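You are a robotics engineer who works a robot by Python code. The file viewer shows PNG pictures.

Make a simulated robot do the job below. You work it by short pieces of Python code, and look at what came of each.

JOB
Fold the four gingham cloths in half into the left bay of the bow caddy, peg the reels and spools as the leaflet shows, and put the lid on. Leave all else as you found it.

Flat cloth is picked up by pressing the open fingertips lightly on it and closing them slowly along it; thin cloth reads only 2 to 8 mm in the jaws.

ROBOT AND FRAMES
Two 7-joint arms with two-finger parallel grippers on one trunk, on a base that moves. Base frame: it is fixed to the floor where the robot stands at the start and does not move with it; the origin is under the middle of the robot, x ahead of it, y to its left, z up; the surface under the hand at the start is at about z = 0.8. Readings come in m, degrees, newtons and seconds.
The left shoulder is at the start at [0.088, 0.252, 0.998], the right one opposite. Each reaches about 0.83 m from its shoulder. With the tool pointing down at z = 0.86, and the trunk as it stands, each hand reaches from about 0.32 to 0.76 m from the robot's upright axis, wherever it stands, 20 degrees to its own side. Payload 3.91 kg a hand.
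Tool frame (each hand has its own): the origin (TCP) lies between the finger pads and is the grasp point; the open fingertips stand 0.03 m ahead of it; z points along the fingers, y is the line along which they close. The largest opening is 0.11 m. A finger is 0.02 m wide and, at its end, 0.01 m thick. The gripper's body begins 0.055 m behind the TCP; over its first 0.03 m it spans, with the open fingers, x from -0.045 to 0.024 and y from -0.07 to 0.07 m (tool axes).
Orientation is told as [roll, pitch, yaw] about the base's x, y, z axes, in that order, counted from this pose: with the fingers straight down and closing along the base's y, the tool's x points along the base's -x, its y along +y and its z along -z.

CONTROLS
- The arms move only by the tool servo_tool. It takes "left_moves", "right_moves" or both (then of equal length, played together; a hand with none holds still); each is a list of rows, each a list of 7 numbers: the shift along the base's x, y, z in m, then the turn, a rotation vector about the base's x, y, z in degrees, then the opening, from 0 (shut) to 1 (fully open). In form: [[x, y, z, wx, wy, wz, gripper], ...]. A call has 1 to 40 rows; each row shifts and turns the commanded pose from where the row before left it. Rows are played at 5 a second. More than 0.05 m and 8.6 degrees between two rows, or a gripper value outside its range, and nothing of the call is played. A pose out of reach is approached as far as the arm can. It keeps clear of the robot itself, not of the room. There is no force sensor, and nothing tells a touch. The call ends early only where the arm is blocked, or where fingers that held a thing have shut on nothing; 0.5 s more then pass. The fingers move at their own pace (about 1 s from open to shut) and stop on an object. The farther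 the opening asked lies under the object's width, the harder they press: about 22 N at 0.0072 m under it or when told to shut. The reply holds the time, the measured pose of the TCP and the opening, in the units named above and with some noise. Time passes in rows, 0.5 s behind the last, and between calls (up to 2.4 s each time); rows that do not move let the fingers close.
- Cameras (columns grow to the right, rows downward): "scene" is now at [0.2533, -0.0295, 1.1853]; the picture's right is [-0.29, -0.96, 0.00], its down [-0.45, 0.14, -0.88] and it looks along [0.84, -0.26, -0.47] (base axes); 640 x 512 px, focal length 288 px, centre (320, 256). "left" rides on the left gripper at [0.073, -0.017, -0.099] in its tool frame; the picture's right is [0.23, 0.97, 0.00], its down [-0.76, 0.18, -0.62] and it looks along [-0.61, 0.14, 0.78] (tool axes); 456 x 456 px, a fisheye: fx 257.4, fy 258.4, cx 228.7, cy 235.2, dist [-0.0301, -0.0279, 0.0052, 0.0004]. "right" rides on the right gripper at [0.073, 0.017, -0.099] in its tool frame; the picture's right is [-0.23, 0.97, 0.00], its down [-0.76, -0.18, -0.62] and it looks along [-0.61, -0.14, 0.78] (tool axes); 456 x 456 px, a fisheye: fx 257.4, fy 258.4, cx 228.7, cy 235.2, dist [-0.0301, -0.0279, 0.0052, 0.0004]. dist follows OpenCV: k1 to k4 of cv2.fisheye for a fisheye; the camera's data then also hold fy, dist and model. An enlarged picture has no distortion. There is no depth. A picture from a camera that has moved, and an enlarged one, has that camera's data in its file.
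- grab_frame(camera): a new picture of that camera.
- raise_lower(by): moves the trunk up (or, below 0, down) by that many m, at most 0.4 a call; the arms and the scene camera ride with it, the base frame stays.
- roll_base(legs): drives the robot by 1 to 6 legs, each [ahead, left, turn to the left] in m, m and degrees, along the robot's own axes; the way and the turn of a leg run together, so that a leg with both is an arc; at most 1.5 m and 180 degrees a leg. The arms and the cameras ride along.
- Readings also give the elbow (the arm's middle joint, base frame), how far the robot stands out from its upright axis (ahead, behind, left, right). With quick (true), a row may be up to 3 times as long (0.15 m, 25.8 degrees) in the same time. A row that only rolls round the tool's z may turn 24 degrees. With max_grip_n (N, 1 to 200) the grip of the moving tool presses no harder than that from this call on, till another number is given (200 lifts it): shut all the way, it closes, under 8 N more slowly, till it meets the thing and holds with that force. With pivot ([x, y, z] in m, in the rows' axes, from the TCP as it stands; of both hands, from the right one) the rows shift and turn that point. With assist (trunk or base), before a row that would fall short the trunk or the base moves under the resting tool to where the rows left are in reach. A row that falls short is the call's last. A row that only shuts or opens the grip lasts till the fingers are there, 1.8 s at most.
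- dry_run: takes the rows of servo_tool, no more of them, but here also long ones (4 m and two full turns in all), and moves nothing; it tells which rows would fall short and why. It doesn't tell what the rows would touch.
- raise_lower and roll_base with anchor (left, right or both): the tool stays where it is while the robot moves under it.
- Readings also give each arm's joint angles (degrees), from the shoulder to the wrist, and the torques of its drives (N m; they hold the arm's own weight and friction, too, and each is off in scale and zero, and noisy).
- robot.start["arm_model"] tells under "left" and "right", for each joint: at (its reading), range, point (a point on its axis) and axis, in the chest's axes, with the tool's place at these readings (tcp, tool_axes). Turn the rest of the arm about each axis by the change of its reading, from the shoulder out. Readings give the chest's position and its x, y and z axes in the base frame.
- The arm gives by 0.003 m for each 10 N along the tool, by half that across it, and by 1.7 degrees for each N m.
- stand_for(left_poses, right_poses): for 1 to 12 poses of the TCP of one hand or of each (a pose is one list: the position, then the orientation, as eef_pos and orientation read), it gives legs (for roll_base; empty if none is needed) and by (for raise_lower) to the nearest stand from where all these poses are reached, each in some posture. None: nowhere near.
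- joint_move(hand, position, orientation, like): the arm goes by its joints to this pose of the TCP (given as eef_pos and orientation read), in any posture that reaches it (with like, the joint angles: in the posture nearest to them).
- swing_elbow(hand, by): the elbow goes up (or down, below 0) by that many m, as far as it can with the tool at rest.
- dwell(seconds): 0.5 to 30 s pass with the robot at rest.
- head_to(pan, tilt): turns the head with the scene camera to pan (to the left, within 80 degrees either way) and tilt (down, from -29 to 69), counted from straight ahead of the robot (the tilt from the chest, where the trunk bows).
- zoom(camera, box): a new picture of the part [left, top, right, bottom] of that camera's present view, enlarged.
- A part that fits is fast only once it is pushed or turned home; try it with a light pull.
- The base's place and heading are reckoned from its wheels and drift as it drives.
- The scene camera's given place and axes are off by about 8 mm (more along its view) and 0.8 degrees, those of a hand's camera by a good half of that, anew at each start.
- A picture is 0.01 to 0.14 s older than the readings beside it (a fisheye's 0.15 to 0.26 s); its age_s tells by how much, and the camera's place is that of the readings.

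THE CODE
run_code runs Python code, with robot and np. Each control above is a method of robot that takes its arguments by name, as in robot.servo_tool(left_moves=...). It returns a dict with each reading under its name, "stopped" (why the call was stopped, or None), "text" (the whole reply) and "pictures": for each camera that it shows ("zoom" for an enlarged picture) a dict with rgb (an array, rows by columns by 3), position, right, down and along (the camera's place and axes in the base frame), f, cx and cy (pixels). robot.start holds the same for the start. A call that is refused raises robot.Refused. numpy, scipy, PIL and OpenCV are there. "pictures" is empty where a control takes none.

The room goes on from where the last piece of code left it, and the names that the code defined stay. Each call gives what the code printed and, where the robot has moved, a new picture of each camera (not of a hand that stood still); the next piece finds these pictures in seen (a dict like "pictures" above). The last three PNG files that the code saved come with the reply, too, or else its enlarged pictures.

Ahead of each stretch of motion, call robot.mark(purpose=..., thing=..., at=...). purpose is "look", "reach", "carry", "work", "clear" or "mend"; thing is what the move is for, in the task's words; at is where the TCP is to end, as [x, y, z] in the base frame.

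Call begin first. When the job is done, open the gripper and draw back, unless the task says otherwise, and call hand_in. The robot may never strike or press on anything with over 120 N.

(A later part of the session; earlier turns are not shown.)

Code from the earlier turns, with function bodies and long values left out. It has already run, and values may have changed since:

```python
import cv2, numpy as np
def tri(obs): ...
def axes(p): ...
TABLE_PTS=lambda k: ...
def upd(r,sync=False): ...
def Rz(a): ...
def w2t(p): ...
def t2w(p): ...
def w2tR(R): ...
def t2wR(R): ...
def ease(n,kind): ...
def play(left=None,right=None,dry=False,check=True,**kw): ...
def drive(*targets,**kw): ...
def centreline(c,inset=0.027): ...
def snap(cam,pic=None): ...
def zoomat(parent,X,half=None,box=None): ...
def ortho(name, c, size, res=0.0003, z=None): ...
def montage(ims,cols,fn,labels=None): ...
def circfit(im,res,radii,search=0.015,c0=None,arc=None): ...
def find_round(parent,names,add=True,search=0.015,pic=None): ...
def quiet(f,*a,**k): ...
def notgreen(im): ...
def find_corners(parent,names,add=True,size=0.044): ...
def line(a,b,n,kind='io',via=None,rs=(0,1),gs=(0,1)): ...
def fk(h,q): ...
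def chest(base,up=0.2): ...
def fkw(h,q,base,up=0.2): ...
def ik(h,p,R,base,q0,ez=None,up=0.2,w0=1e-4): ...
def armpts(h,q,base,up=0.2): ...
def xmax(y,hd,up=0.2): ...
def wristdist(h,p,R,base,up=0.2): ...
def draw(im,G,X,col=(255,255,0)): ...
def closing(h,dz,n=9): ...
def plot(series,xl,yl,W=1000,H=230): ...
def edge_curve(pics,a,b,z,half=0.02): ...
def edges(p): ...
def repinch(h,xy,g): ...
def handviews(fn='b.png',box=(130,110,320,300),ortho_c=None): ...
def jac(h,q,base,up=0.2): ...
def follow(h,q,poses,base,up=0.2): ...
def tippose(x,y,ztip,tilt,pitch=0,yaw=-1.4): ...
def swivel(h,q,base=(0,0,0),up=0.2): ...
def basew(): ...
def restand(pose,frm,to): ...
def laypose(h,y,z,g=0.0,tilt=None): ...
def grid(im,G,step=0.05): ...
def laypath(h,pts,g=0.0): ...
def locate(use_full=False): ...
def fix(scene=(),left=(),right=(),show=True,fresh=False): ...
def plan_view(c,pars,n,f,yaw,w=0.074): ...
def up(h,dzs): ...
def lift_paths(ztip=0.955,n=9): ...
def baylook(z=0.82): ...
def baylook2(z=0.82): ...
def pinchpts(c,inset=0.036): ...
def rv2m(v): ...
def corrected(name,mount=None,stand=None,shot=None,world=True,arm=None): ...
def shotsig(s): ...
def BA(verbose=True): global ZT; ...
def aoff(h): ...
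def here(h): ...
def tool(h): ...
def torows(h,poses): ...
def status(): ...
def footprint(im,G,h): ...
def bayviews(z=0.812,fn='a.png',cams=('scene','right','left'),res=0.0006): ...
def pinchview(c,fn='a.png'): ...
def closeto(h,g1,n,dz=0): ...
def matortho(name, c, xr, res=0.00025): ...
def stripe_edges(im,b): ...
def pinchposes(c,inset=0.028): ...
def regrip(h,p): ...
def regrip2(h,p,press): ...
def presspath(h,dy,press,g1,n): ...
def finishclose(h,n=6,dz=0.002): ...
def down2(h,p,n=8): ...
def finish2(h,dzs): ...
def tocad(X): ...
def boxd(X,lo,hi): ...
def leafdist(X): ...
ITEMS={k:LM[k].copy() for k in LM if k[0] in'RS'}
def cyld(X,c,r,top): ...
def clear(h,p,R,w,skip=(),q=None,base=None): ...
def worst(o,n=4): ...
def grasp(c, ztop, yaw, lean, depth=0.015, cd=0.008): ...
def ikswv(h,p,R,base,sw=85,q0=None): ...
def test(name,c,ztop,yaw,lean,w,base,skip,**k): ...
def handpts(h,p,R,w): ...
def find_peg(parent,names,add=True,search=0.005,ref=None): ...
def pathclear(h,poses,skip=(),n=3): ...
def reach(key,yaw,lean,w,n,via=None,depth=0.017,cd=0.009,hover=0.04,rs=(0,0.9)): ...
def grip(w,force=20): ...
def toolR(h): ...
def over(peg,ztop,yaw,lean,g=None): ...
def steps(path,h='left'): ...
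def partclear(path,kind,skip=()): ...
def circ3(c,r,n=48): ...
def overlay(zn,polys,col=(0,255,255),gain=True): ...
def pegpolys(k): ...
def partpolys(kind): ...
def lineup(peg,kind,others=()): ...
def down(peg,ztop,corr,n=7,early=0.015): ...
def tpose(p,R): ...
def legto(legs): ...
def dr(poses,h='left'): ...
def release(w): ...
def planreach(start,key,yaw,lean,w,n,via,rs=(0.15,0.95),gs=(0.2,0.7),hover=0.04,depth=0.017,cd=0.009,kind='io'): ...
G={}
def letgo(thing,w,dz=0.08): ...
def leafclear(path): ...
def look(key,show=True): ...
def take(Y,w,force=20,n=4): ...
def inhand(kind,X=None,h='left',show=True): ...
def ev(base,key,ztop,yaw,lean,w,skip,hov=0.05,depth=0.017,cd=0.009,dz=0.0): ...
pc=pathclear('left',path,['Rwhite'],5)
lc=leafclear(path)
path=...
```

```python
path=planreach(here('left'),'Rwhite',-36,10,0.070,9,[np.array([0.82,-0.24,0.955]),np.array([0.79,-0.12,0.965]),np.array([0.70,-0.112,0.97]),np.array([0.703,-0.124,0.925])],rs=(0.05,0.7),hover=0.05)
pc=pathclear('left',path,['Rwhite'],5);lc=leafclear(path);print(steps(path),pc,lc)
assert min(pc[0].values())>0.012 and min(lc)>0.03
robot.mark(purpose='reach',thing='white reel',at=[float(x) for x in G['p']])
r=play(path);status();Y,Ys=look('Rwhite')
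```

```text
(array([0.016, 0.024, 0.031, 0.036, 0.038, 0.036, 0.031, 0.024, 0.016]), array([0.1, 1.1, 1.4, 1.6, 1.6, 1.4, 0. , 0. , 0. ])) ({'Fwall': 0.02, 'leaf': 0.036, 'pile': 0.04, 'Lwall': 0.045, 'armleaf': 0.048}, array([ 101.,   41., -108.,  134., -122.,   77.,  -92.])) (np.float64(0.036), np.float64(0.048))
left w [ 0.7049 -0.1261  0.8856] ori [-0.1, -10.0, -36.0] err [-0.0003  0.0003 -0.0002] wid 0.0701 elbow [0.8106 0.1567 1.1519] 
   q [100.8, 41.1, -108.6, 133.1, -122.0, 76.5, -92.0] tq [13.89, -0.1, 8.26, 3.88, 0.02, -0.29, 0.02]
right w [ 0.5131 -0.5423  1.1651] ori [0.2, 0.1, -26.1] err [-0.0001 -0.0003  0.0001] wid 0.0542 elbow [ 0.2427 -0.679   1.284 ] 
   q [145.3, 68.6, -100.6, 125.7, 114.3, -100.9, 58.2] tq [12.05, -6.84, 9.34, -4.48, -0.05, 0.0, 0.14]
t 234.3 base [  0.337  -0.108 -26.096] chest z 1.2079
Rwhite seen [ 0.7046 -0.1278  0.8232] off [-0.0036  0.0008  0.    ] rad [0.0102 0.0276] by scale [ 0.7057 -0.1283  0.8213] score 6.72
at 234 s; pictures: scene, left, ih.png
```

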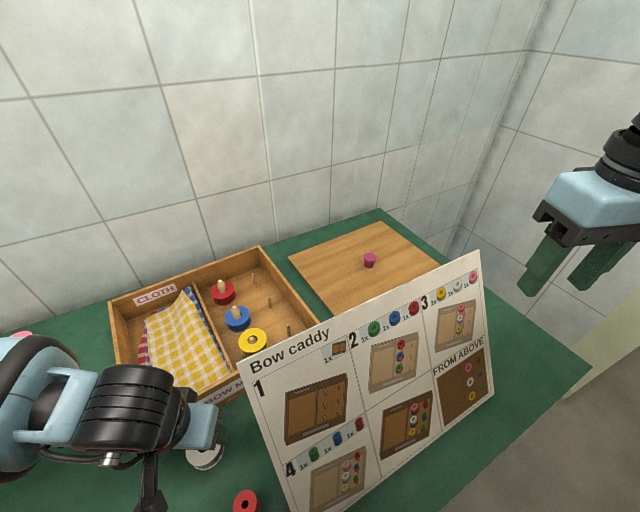

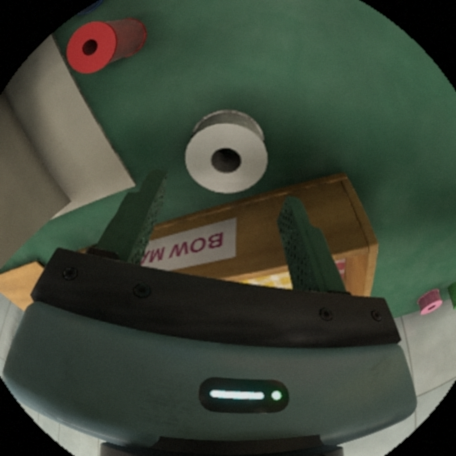

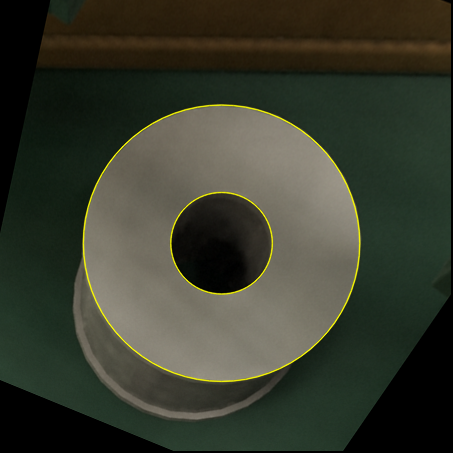

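```python
take(np.array([0.7054,-0.1281,0.8228]),0.056)
CORR=np.array([-0.0035,-0.0028,0])
a=here('left');b=over('pegM',0.865+0.03+0.027,-42,10);b=(b[0]+CORR,)+b[1:]
path=line(a,b,12,'io',via=[a[0]+[-0.002,0.003,0.12],a[0]+[-0.005,0.012,0.17],np.array([0.83,-0.16,0.975]),b[0]+[-0.005,0.01,0.03]],rs=(0.3,0.95))
print(np.round([p[0] for p in path],3));print(steps(path))
print(pathclear('left',path,[],5),leafclear(path));print(partclear(path,'R'))
print(play(path,dry=True)[:400])
```

```text
({'table': 0.008, 'Fwall': 0.018, 'floor': 0.023}, array([  95.,   40., -112.,  129., -130.,   73.,  -91.]))
width 0.0542 err [ 0.0002 -0.001  -0.0002]
centre [ 0.7086 -0.13    0.8228] rad [0.0106 0.0287] by scale [ 0.7065 -0.1289  0.8251] score 5.88
off [ 0.0026  0.0007 -0.0106]
[[ 0.702 -0.125  0.852]
 [ 0.702 -0.125  0.875]
 [ 0.704 -0.124  0.906]
 [ 0.713 -0.126  0.94 ]
 [ 0.74  -0.138  0.965]
 [ 0.776 -0.157  0.974]
 [ 0.811 -0.18   0.973]
 [ 0.842 -0.204  0.968]
 [ 0.868 -0.227  0.961]
 [ 0.888 -0.248  0.953]
 [ 0.902 -0.264  0.943]
 [ 0.909 -0.274  0.932]]
(array([0.016, 0.024, 0.03 , 0.036, 0.039, 0.041, 0.042, 0.04 , 0.036, 0.03 , 0.024, 0.016]), array([0. , 0. , 0. , 0. , 0.8, 1. , 1. , 1. , 0.9, 0.7, 0.5, 0. ]))
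({'table': 0.025, 'Fwall': 0.029, 'leaf': 0.032, 'floor': 0.036, 'pegM': 0.037}, array([ 106.,   22.,  -99.,   78.,  -98.,   72., -138.])) (np.float64(0.032), np.float64(0.048))
{'Fwall': 0.027, 'pegM': 0.03, 'floor': 0.031, 'pile': 0.049}
every row is in reach
at 236 s; pictures: scene, left, ih.png
```

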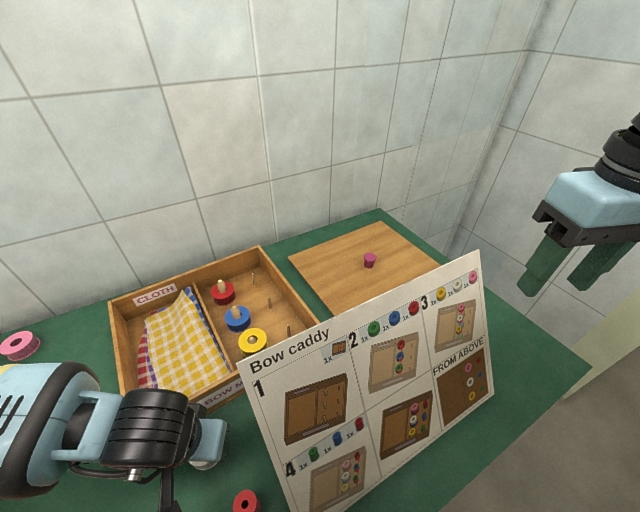

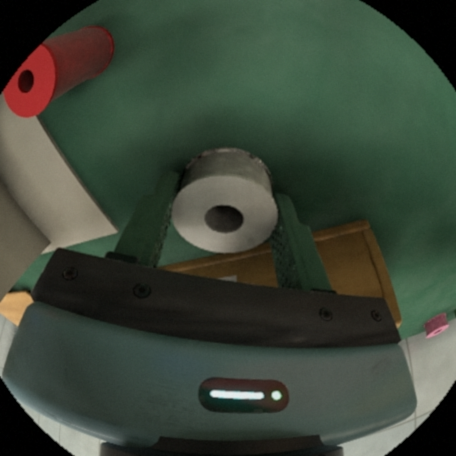

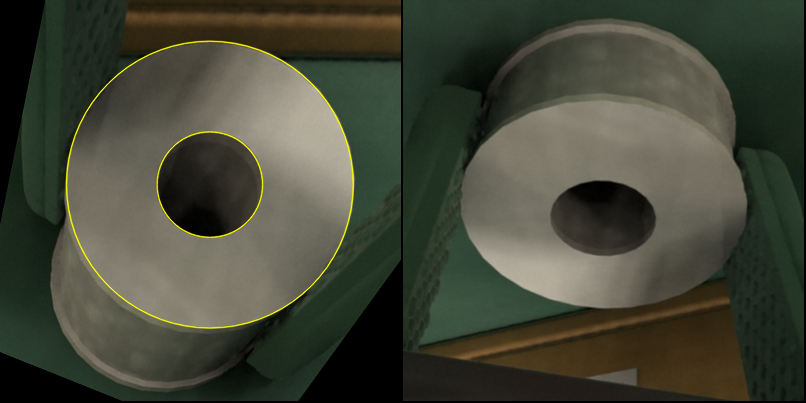

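```python
robot.mark(purpose='carry',thing='white reel',at=[float(x) for x in over('pegM',0.86,-42,10)[0]])
r=play(path);status()
par,sp=lineup('pegM','R',['thinM','thinF'])
I,L=find_peg(par,['thinF','thinM','thinB','pegF'],add=False,search=0.008);montage(I,4,'m.png',L)
```

```text
left w [ 0.9092 -0.2752  0.9325] ori [-0.1, -10.2, -41.9] err [ 0.0003 -0.0012  0.0005] wid 0.0542 elbow [0.8136 0.0388 1.1759] 
   q [106.0, 21.2, -98.8, 77.0, -97.8, 71.7, -137.9] tq [21.66, -0.36, 9.71, 1.4, 0.03, -0.4, 0.06]
right w [ 0.5132 -0.5424  1.1649] ori [0.2, 0.1, -26.0] err [ 0.     -0.0004 -0.0001] wid 0.0542 elbow [ 0.2436 -0.6791  1.2841] 
   q [145.4, 68.6, -100.4, 125.7, 114.4, -101.0, 58.2] tq [12.44, -6.06, 9.43, -4.46, 0.0, 0.0, 0.11]
t 238.8 base [  0.337  -0.108 -26.096] chest z 1.2071
centre [ 0.9129 -0.2777  0.9225] rad [0.0103 0.028 ] by scale [ 0.9129 -0.2777  0.9225] score 5.57
off [ 0.0026  0.0006 -0.0106]
slip [ 0. -0. -0.]
478left thinF off [-0.0007 -0.0029] 159
478left thinM off [-0.0012 -0.0034] 141
478left thinB off [-0.0021 -0.0031] 109
478left pegF off [-0.0013 -0.0048] 148
at 239 s; pictures: scene, left, lu.png, m.png
```

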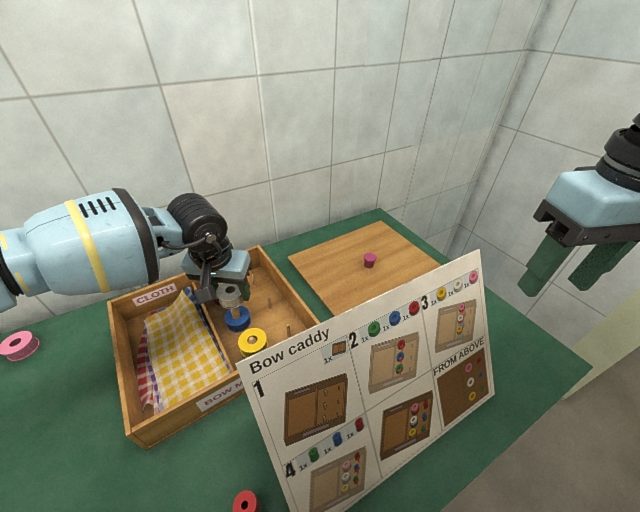

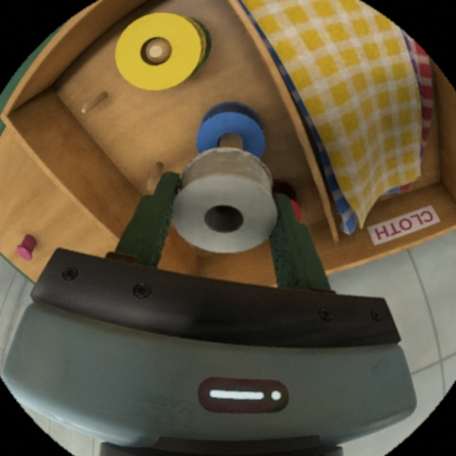

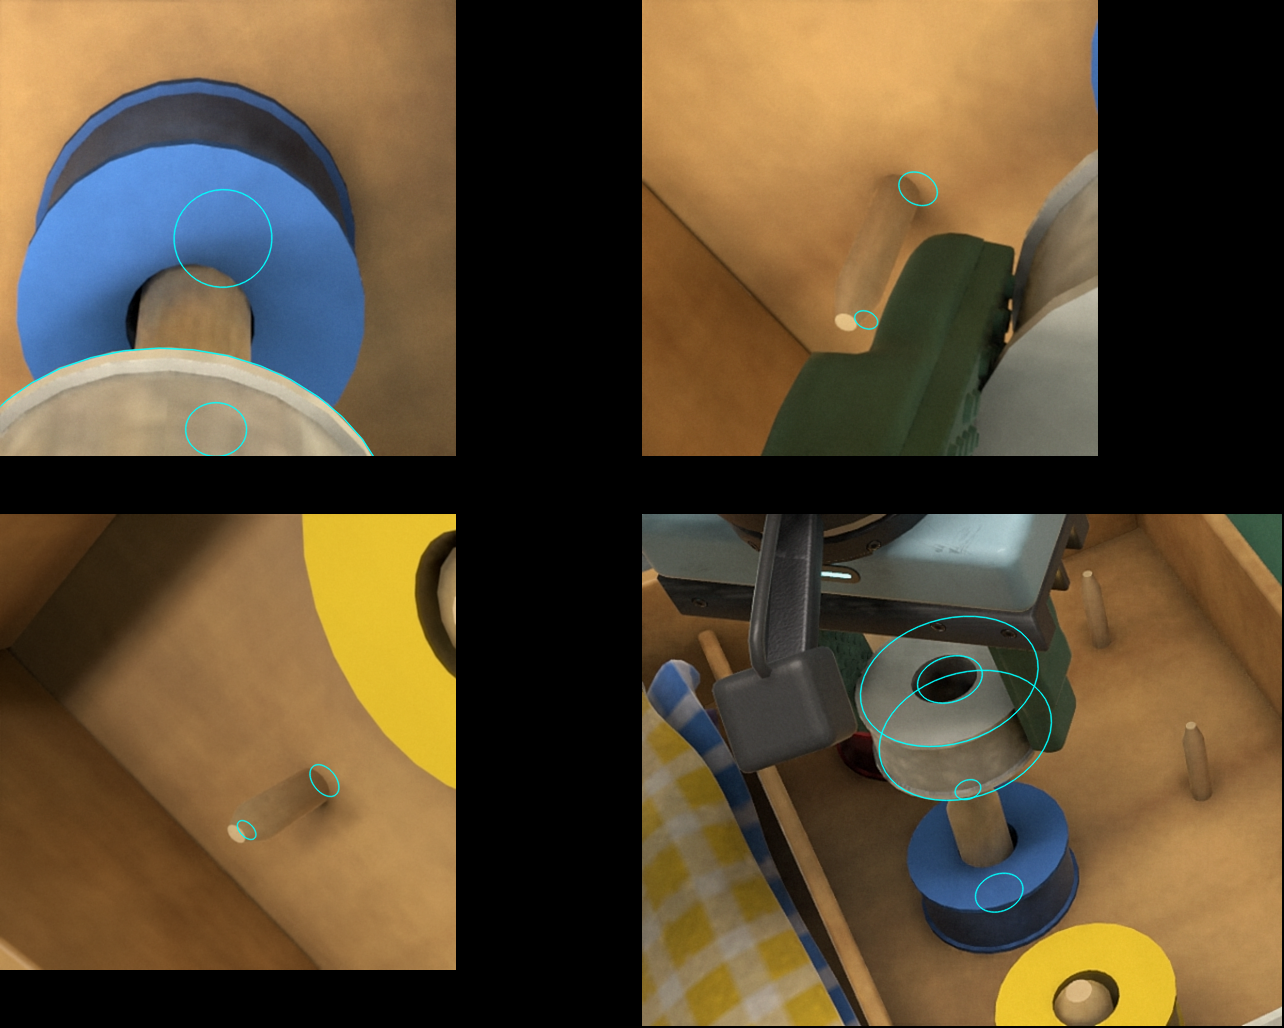

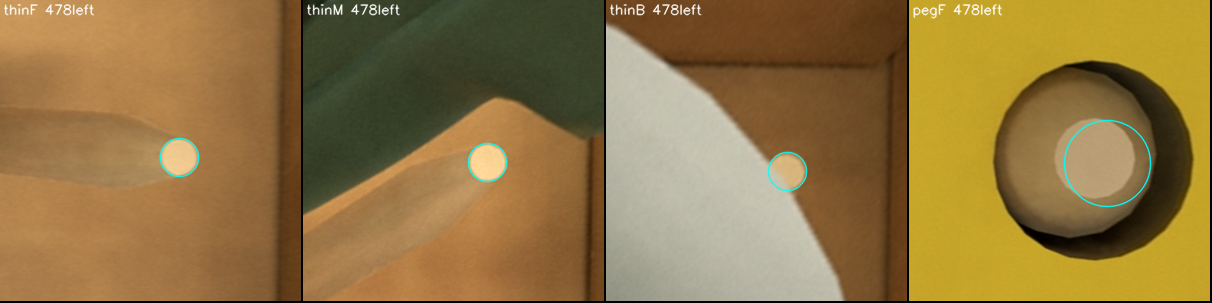

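```python
path=down('pegM',0.8603,(-0.0017,-0.003),6);print(pathclear('left',path,['pegM','RblueP'],3))
r=play(path);status()
```

```text
({'div': 0.024, 'pile': 0.029, 'RgreenP': 0.033}, array([ 100.,   20., -101.,   73., -101.,   66., -139.]))
left w [ 0.9106 -0.2742  0.8715] ori [0.0, -10.1, -41.9] err [-0.0001 -0.0001  0.0012] wid 0.0542 elbow [0.8087 0.0309 1.1439] 
   q [100.3, 19.4, -100.8, 72.4, -101.1, 66.6, -139.0] tq [21.1, -1.6, 9.79, 0.63, 0.03, -1.01, -0.01]
right w [ 0.5129 -0.5421  1.1651] ori [0.2, 0.1, -26.1] err [-0.0003 -0.0001  0.0001] wid 0.0542 elbow [ 0.2427 -0.6791  1.2841] 
   q [145.4, 68.6, -100.4, 125.7, 114.4, -101.0, 58.2] tq [12.43, -6.67, 9.32, -4.41, -0.04, 0.01, 0.13]
t 240.3 base [  0.337  -0.108 -26.096] chest z 1.2071
at 240 s; pictures: scene, left
```

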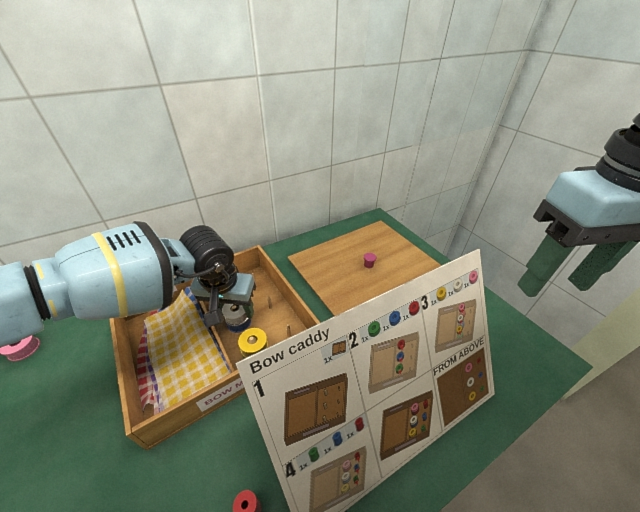

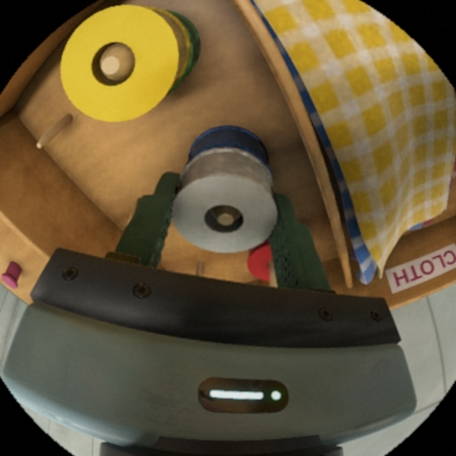

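```python
ITEMS['RblueP'][2]=0.86
def planpink(start): return planreach(start,'Rpink',42,14,0.072,15,[np.array([0.915,-0.25,0.96]),np.array([1.02,-0.03,0.97]),np.array([1.11,0.13,0.96]),np.array([1.115,0.135,0.92])],rs=(0.03,0.97),hover=0.045)
ev(basew(),'Rpink',0.823,42,14,0.072,['Rpink'])
s=here('left');path=planpink((s[0]+[0,0,0.06],s[1],0.064/0.11))
pc=pathclear('left',path,['Rpink'],5);lc=leafclear(path);st=steps([(s[0]+[0,0,0.06],s[1],s[2])]+path);print(st,pc,lc)
assert min(pc[0].values())>0.012 and min(lc)>0.03 and st[1].max()<8.5 and st[0][1:].max()<0.0495
letgo('white reel',0.064,0.06)
robot.mark(purpose='reach',thing='pink reel',at=[float(x) for x in G['p']])
r=play(path);status();Y,Ys=look('Rpink')
```

```text
Rpink yaw 42 lean 14 d [0.624 0.611] e [0. 0.] [  89.   44.  -86.   38. -105.   66. -113.] {'Sgreen': 0.017, 'Lwall': 0.08, 'Bwall': 0.081}
(array([0.06 , 0.016, 0.023, 0.029, 0.034, 0.038, 0.042, 0.044, 0.044, 0.044, 0.042, 0.038, 0.034, 0.029, 0.023, 0.016]), array([0. , 0.3, 4.1, 5.2, 6.1, 6.9, 7.5, 7.9, 8. , 7.9, 7.5, 6.9, 6.1, 5.2, 4.1, 0.3])) ({'Sgreen': 0.019, 'Lwall': 0.045, 'pegM': 0.046, 'RblueP': 0.047, 'Bwall': 0.047}, array([  99.,   48., -100.,   46.,  -96.,   68., -110.])) (np.float64(0.132), np.float64(0.162))
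left w [1.1189 0.1363 0.8806] ori [0.1, -14.2, 42.0] err [ 0.0003 -0.0005 -0.0002] wid 0.0713 elbow [0.8017 0.1909 1.15  ] 
   q [98.3, 47.1, -98.3, 44.7, -97.5, 67.9, -109.9] tq [19.28, 1.66, 5.68, -0.1, -0.05, -0.35, 0.11]
right w [ 0.5131 -0.5424  1.165 ] ori [0.2, 0.1, -26.0] err [-0.0001 -0.0004  0.    ] wid 0.0542 elbow [ 0.2428 -0.6791  1.2851] 
   q [145.1, 68.6, -100.6, 125.7, 114.2, -100.8, 58.2] tq [12.26, -6.69, 9.37, -4.61, -0.04, 0.0, 0.13]
t 245.4 base [  0.337  -0.108 -26.096] chest z 1.2084
Rpink seen [1.1224 0.1397 0.8236] off [-0.0001 -0.0007  0.    ] rad [0.0103 0.0279] by scale [1.1225 0.1399 0.8233] score 6.38
at 245 s; pictures: scene, left, ih.png
```

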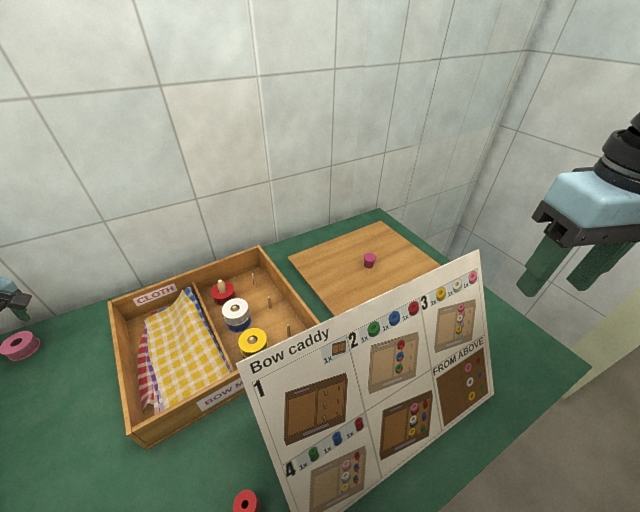

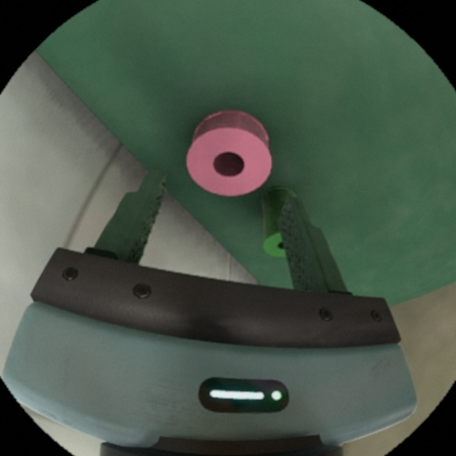

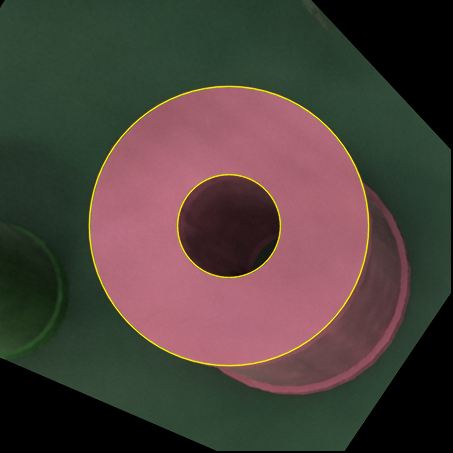

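```python
take(np.array([1.1225,0.1399,0.8238]),0.056)
CORR=np.array([-0.002,-0.002,0])
a=here('left');b=over('pegB',0.865+0.03+0.027,-42,14);b=(b[0]+CORR,)+b[1:]
path=line(a,b,17,'io',via=[a[0]+[0,-0.005,0.11],a[0]+[-0.02,-0.06,0.15],np.array([1.03,-0.16,0.975]),b[0]+[0.002,0.012,0.03]],rs=(0.08,0.97))
print(np.round([p[0] for p in path],3));print(steps(path))
print(pathclear('left',path,[],5),leafclear(path));print(partclear(path,'R'))
print(play(path,dry=True)[:400])
```

```text
({'table': 0.009, 'Sgreen': 0.018, 'Lwall': 0.08}, array([  94.,   44.,  -98.,   39.,  -96.,   63., -112.]))
width 0.0549 err [ 0.0002 -0.0004  0.0004]
centre [1.123  0.1398 0.8238] rad [0.0103 0.028 ] by scale [1.1231 0.1399 0.8237] score 5.86
off [ 0.0026 -0.     -0.0137]
[[ 1.118  0.135  0.85 ]
 [ 1.118  0.132  0.869]
 [ 1.115  0.124  0.892]
 [ 1.111  0.109  0.915]
 [ 1.103  0.084  0.935]
 [ 1.094  0.053  0.949]
 [ 1.083  0.018  0.958]
 [ 1.072 -0.019  0.964]
 [ 1.062 -0.057  0.967]
 [ 1.051 -0.095  0.968]
 [ 1.041 -0.131  0.968]
 [ 1.031 -0.165  0.966]
 [ 1.023 -0.196  0.962]
 [ 1.016 -0.224  0.958]
 [ 1.01  -0.247  0.952]
 [ 1.006 -0.264  0.945]
 [ 1.004 -0.273  0.935]]
(array([0.014, 0.019, 0.024, 0.028, 0.032, 0.035, 0.038, 0.039, 0.04 , 0.039, 0.038, 0.035, 0.032, 0.029, 0.024, 0.019, 0.014]), array([0. , 0. , 3.4, 5.4, 6.1, 6.7, 7.1, 7.4, 7.4, 7.4, 7.1, 6.7, 6.1, 5.4, 4.5, 3.5, 0. ]))
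({'table': 0.023, 'Sgreen': 0.025, 'Bwall': 0.039, 'pegB': 0.04, 'Lwall': 0.054}, array([ 104.,   17.,  -95.,   55.,  -96.,   68., -157.])) (np.float64(0.216), np.float64(0.195))
{'Sgreen': 0.027, 'pegB': 0.03, 'Bwall': 0.031, 'Lwall': 0.046}
every row is in reach
at 247 s; pictures: scene, left, ih.png
```

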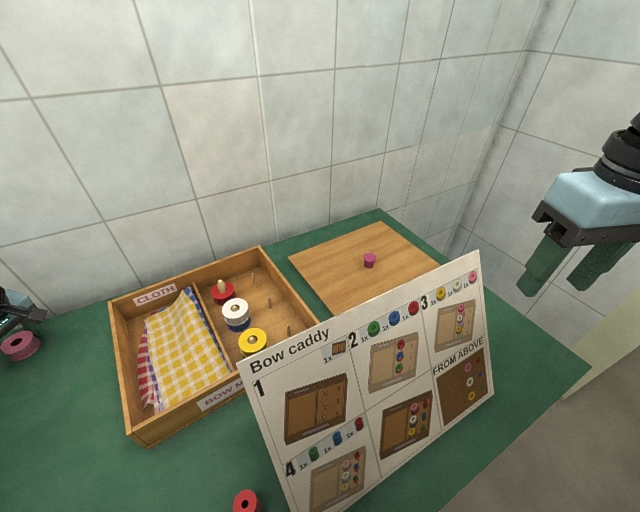

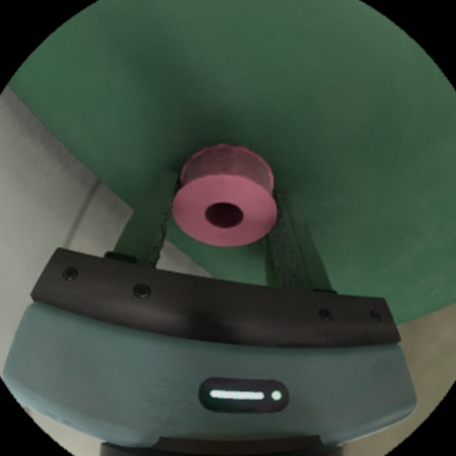

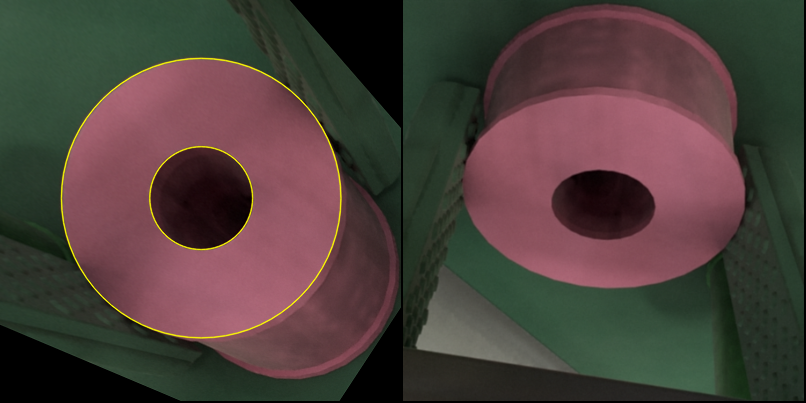

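```python
robot.mark(purpose='carry',thing='pink reel',at=[float(x) for x in over('pegB',0.86,-42,14)[0]])
r=play(path);status()
par,sp=lineup('pegB','R',['thinB','thinM'])
I,L=find_peg(par,['thinM','thinB','pegM'],add=False,search=0.008);montage(I,4,'m.png',L)
```

```text
left w [ 1.0043 -0.2743  0.9346] ori [0.2, -13.9, -41.8] err [ 0.0007 -0.0008 -0.0001] wid 0.0549 elbow [0.8067 0.009  1.1681] 
   q [104.3, 16.0, -96.3, 52.9, -95.0, 68.0, -157.0] tq [22.86, -0.79, 8.48, 0.74, 0.09, -0.5, 0.09]
right w [ 0.5131 -0.5423  1.165 ] ori [0.2, 0.1, -26.0] err [-0.0001 -0.0003  0.    ] wid 0.0542 elbow [ 0.2437 -0.6792  1.284 ] 
   q [145.4, 68.6, -100.4, 125.7, 114.4, -101.0, 58.2] tq [12.27, -6.06, 9.3, -4.54, -0.04, 0.02, 0.1]
t 251.0 base [  0.337  -0.108 -26.096] chest z 1.2071
centre [ 1.0087 -0.2775  0.9219] rad [0.0102 0.0278] by scale [ 1.0092 -0.2778  0.9214] score 4.89
off [ 0.0027  0.0006 -0.0143]
slip [ 0.0001  0.0006 -0.0006]
493left thinM off [-0.0021 -0.0039] 165
493left thinB off [-0.0014 -0.0034] 170
493left pegM off [-0.0026 -0.0044] 139
at 251 s; pictures: scene, left, lu.png, m.png
```

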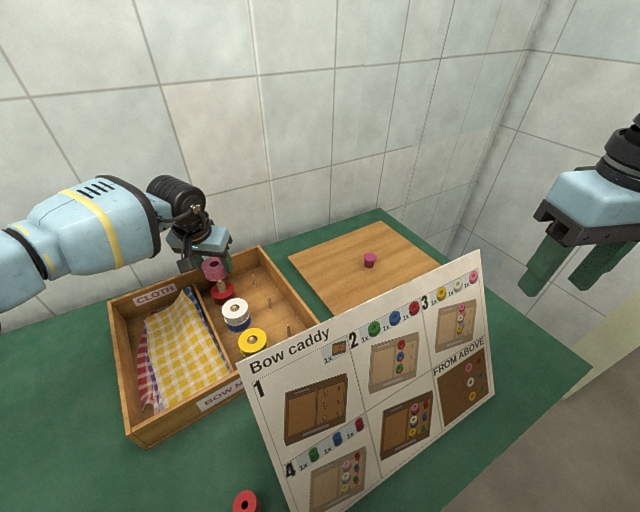

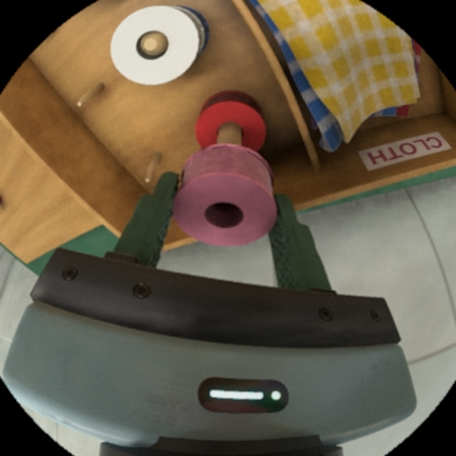

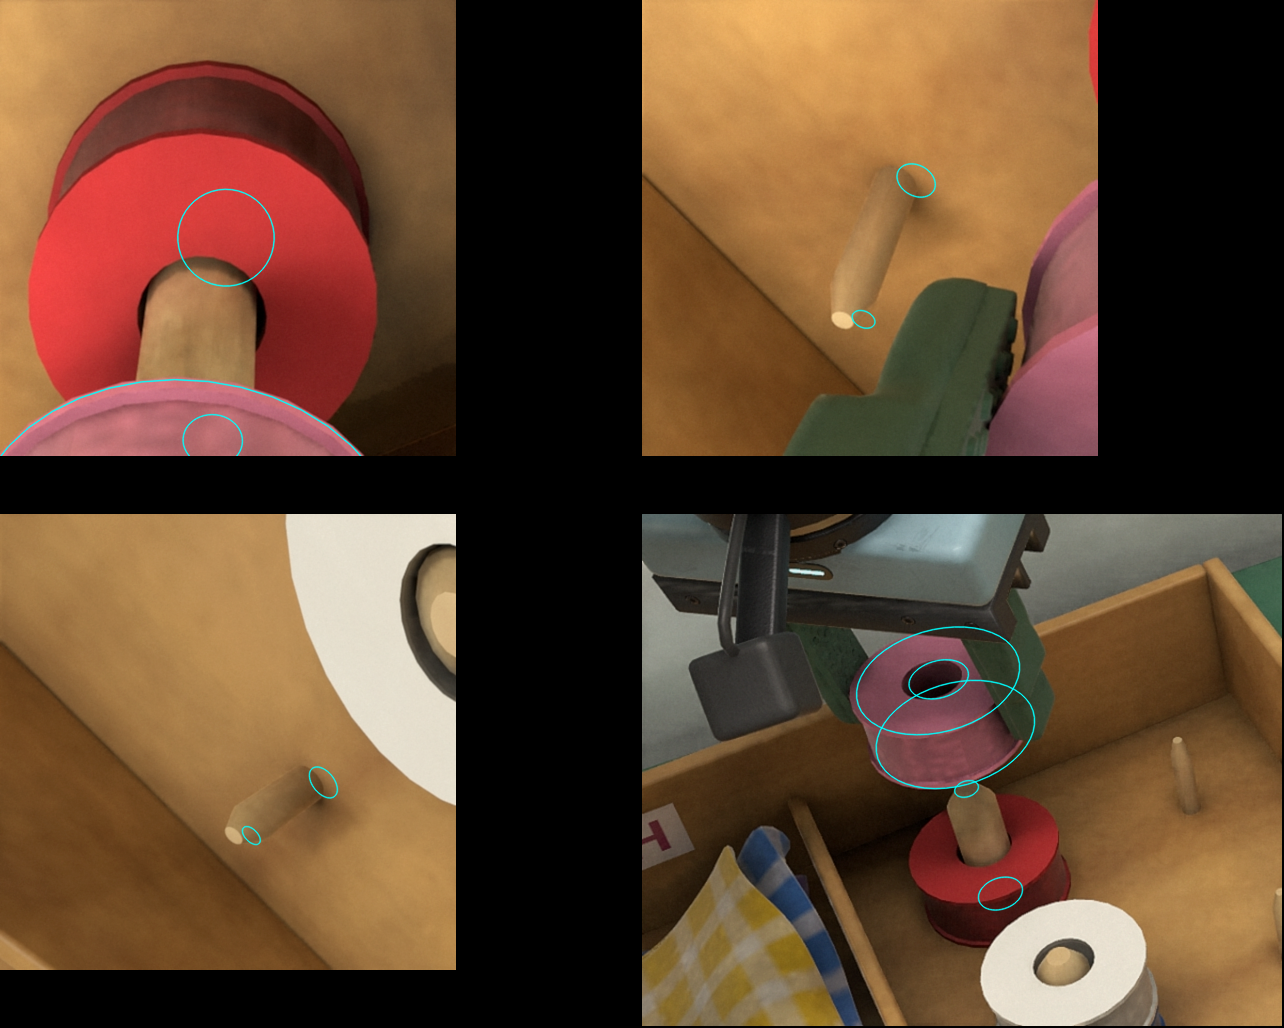

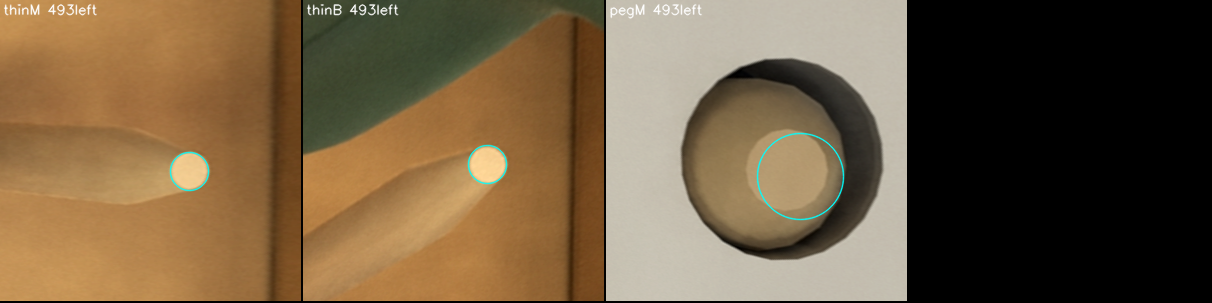

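```python
path=down('pegB',0.8598,(-0.0019,-0.0026),6);print(pathclear('left',path,['pegB','RredP'],3))
r=play(path);status()
```

```text
({'div': 0.024, 'Bwall': 0.025, 'pile': 0.028}, array([  99.,   14.,  -97.,   49.,  -97.,   62., -159.]))
left w [ 1.0036 -0.2759  0.8742] ori [0.2, -14.0, -41.8] err [ 0.0005 -0.0015  0.0012] wid 0.0549 elbow [ 0.7976 -0.0039  1.135 ] 
   q [98.6, 13.2, -97.2, 46.9, -96.5, 62.6, -159.2] tq [21.89, -0.08, 6.02, 0.86, 0.1, -0.39, 0.09]
right w [ 0.5129 -0.5423  1.1651] ori [0.2, 0.1, -26.1] err [-0.0003 -0.0003  0.0001] wid 0.0542 elbow [ 0.2427 -0.6791  1.2839] 
   q [145.4, 68.6, -100.4, 125.7, 114.4, -101.0, 58.2] tq [11.99, -6.62, 9.11, -4.4, -0.08, 0.01, 0.13]
t 252.4 base [  0.337  -0.108 -26.096] chest z 1.2072
at 252 s; pictures: scene, left
```

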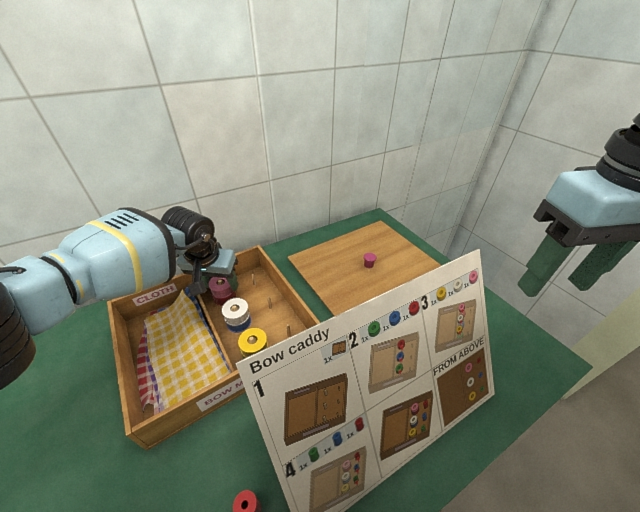

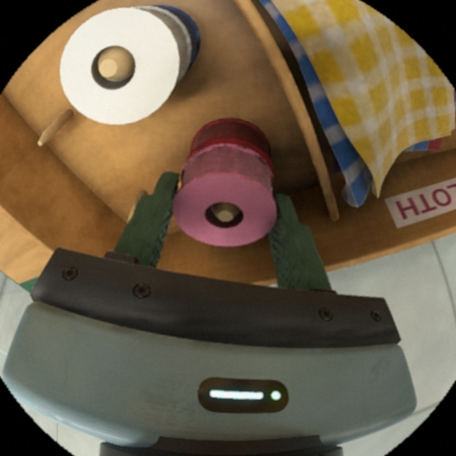

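```python
ITEMS['RredP'][2]=0.86
ev(basew(),'Sgreen',0.846,8,12,0.052,['Sgreen'],depth=0.026,cd=0.013)
ev(basew(),'thinF',0.856,-48,12,0.041,['thinF'],0.085,depth=0.026,cd=0.013)
s=here('left');s=(s[0]+[0,0,0.06],s[1],0.064/0.11)
path=planreach(s,'Sgreen',8,12,0.054,15,[np.array([1.005,-0.25,0.96]),np.array([1.06,-0.03,0.965]),np.array([1.11,0.19,0.96]),np.array([1.114,0.208,0.93])],rs=(0.03,0.9),hover=0.048,depth=0.026,cd=0.013)
pc=pathclear('left',path,['Sgreen'],5);lc=leafclear(path);st=steps([s]+path);print(st,pc,lc)
assert min(pc[0].values())>0.012 and min(lc)>0.03 and st[1].max()<8.5 and st[0][1:].max()<0.0495
letgo('pink reel',0.064,0.06)
robot.mark(purpose='reach',thing='green spool',at=[float(x) for x in G['p']])
r=play(path);status();Y,Ys=look('Sgreen')
```

```text
Sgreen yaw 8 lean 12 d [0.621 0.609] e [0. 0.] [  87.   54.  -82.   41.  -96.   63. -158.] {'Lwall': 0.187, 'Bwall': 0.187, 'pile': 0.231}
thinF yaw -48 lean 12 d [0.542 0.524] e [0. 0.] [  99.    9. -102.   76. -107.   66. -129.] {'Rwall': 0.012, 'Fwall': 0.014, 'RgreenP': 0.022}
(array([0.06 , 0.017, 0.024, 0.03 , 0.036, 0.04 , 0.044, 0.046, 0.047, 0.046, 0.044, 0.04 , 0.036, 0.03 , 0.024, 0.017]), array([0. , 0.2, 2.6, 3.3, 3.9, 4.5, 4.8, 5.1, 5.1, 5.1, 4.8, 4.5, 3.9, 2.1, 0. , 0. ])) ({'Bwall': 0.039, 'Lwall': 0.047, 'pegB': 0.048, 'RredP': 0.049, 'pile': 0.053}, array([  99.,   58.,  -97.,   48.,  -88.,   64., -155.])) (np.float64(0.217), np.float64(0.206))
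left w [1.1157 0.2092 0.898 ] ori [0.2, -12.0, 8.0] err [ 0.0004 -0.0006 -0.    ] wid 0.0539 elbow [0.7817 0.246  1.1598] 
   q [98.4, 57.4, -96.0, 46.4, -89.1, 64.1, -155.4] tq [16.46, 1.41, 7.34, -0.59, 0.1, -0.47, -0.08]
right w [ 0.5128 -0.5422  1.1651] ori [0.2, 0.1, -26.1] err [-0.0004 -0.0002  0.0001] wid 0.0542 elbow [ 0.2427 -0.6792  1.2849] 
   q [145.1, 68.6, -100.6, 125.7, 114.2, -100.8, 58.2] tq [12.25, -7.01, 9.32, -4.47, -0.07, -0.01, 0.15]
t 257.7 base [  0.337  -0.108 -26.096] chest z 1.2084
Sgreen seen [1.1202 0.2095 0.8467] off [ 0.0014 -0.0008  0.    ] rad [0.0051 0.016 ] by scale [1.1202 0.2095 0.8468] score 4.91
at 258 s; pictures: scene, left, ih.png
```

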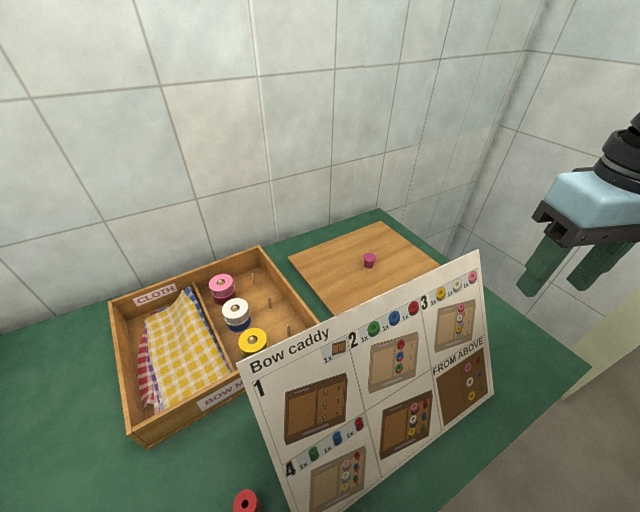

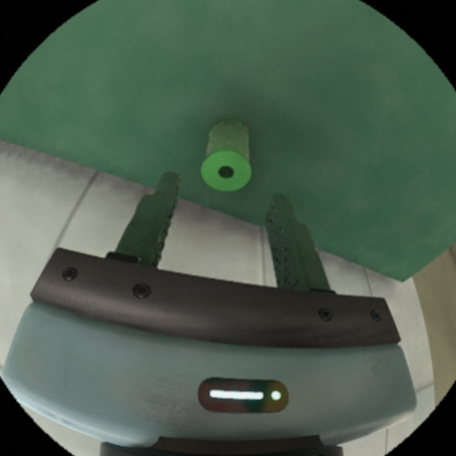

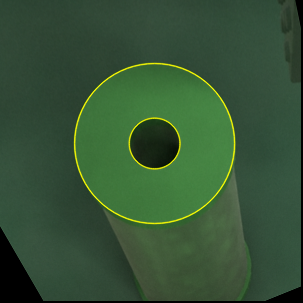

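```python
take(np.array([1.1202,0.2095,0.8467]),0.032)
CORR=np.array([-0.003,-0.003,0])
a=here('left');b=over('thinF',0.846+0.045+0.05,-48,12);b=(b[0]+CORR,)+b[1:]
path=line(a,b,21,'io',via=[a[0]+[0,-0.005,0.11],a[0]+[-0.04,-0.08,0.14],np.array([0.93,-0.2,0.99]),b[0]+[0.02,0.02,0.03]],rs=(0.08,0.95))
print(np.round([p[0] for p in path],3));print(steps(path))
print(pathclear('left',path,[],5),leafclear(path));print(partclear(path,'S'))
print(play(path,dry=True)[:400])
```

```text
({'table': 0.023, 'Lwall': 0.186, 'Bwall': 0.186}, array([  93.,   54.,  -95.,   40.,  -86.,   59., -159.]))
width 0.0307 err [ 0.0008 -0.0008  0.0003]
centre [1.12   0.2089 0.8467] rad [0.005  0.0159] by scale [1.1204 0.2091 0.8463] score 4.41
off [ 0.0021  0.0004 -0.0046]
[[ 1.116  0.208  0.866]
 [ 1.114  0.203  0.886]
 [ 1.109  0.192  0.907]
 [ 1.1    0.173  0.927]
 [ 1.088  0.146  0.942]
 [ 1.073  0.115  0.954]
 [ 1.056  0.081  0.963]
 [ 1.038  0.043  0.969]
 [ 1.019  0.005  0.974]
 [ 0.999 -0.035  0.977]
 [ 0.978 -0.075  0.978]
 [ 0.958 -0.115  0.979]
 [ 0.937 -0.153  0.979]
 [ 0.918 -0.19   0.977]
 [ 0.898 -0.225  0.975]
 [ 0.88  -0.256  0.973]
 [ 0.864 -0.285  0.969]
 [ 0.848 -0.309  0.965]
 [ 0.835 -0.329  0.96 ]
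 [ 0.824 -0.345  0.953]
 [ 0.815 -0.355  0.945]]
(array([0.016, 0.02 , 0.025, 0.029, 0.033, 0.037, 0.039, 0.042, 0.044, 0.045, 0.045, 0.045, 0.044, 0.042, 0.039, 0.037, 0.033, 0.029, 0.025, 0.02 , 0.016]), array([0. , 0. , 0.4, 2.7, 3. , 3.3, 3.6, 3.8, 4. , 4.1, 4.1, 4.1, 4. , 3.8, 3.6, 3.3, 3. , 2.7, 2.3, 0.1, 0. ]))
({'table': 0.039, 'Rwall': 0.043, 'leaf': 0.044, 'Fwall': 0.047, 'RgreenP': 0.067}, array([ 106.,   10.,  -97.,   81., -102.,   74., -129.])) (np.float64(0.044), np.float64(0.086))
{'Rwall': 0.026, 'Fwall': 0.037, 'Lwall': 0.045, 'thinF': 0.045}
every row is in reach
at 259 s; pictures: scene, left, ih.png
```

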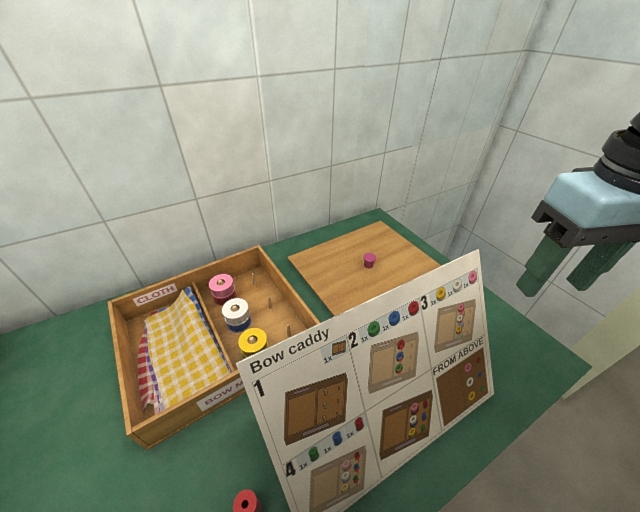

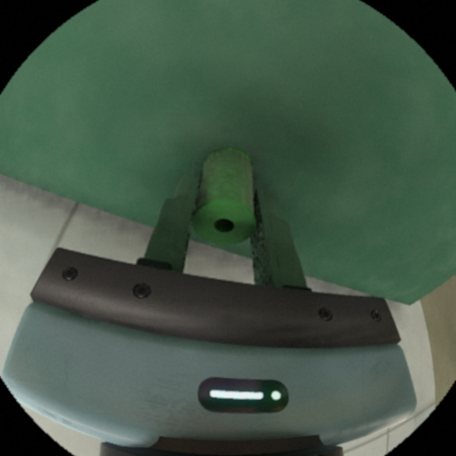

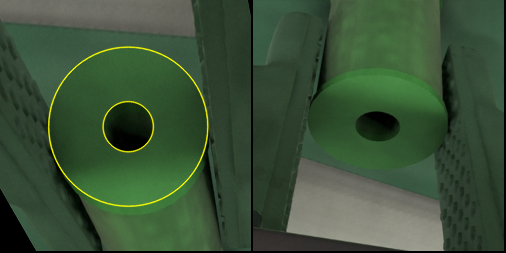

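```python
robot.mark(purpose='carry',thing='green spool',at=[float(x) for x in over('thinF',0.856,-48,12)[0]])
r=play(path);status()
par,sp=lineup('thinF','S',['thinM'])
I,L=find_peg(par,['thinF','thinM'],add=False,search=0.008);montage(I,4,'m.png',L)
```

```text
left w [ 0.8156 -0.356   0.9442] ori [0.1, -11.9, -47.8] err [ 0.0004 -0.0006 -0.0008] wid 0.0304 elbow [ 0.7958 -0.0261  1.1769] 
   q [106.0, 9.7, -97.6, 80.0, -101.3, 73.8, -129.0] tq [20.29, -0.42, 11.17, 1.44, 0.12, -0.36, -0.08]
right w [ 0.5131 -0.5424  1.1649] ori [0.2, 0.1, -26.0] err [-0.0001 -0.0004 -0.0001] wid 0.0542 elbow [ 0.2428 -0.679   1.284 ] 
   q [145.3, 68.6, -100.5, 125.7, 114.3, -100.9, 58.2] tq [12.88, -6.04, 9.51, -4.29, -0.02, -0.01, 0.12]
t 263.8 base [  0.337  -0.108 -26.096] chest z 1.2078
centre [ 0.8181 -0.3577  0.9401] rad [0.005 0.016] by scale [ 0.8182 -0.3577  0.94  ] score 5.21
off [ 0.0022  0.0008 -0.0047]
slip [ 0.0001  0.0003 -0.0001]
507left thinF off [-0.006  -0.0032] 57
507left thinM off [-0.0065 -0.0037] 68
at 264 s; pictures: scene, left, lu.png, m.png
```

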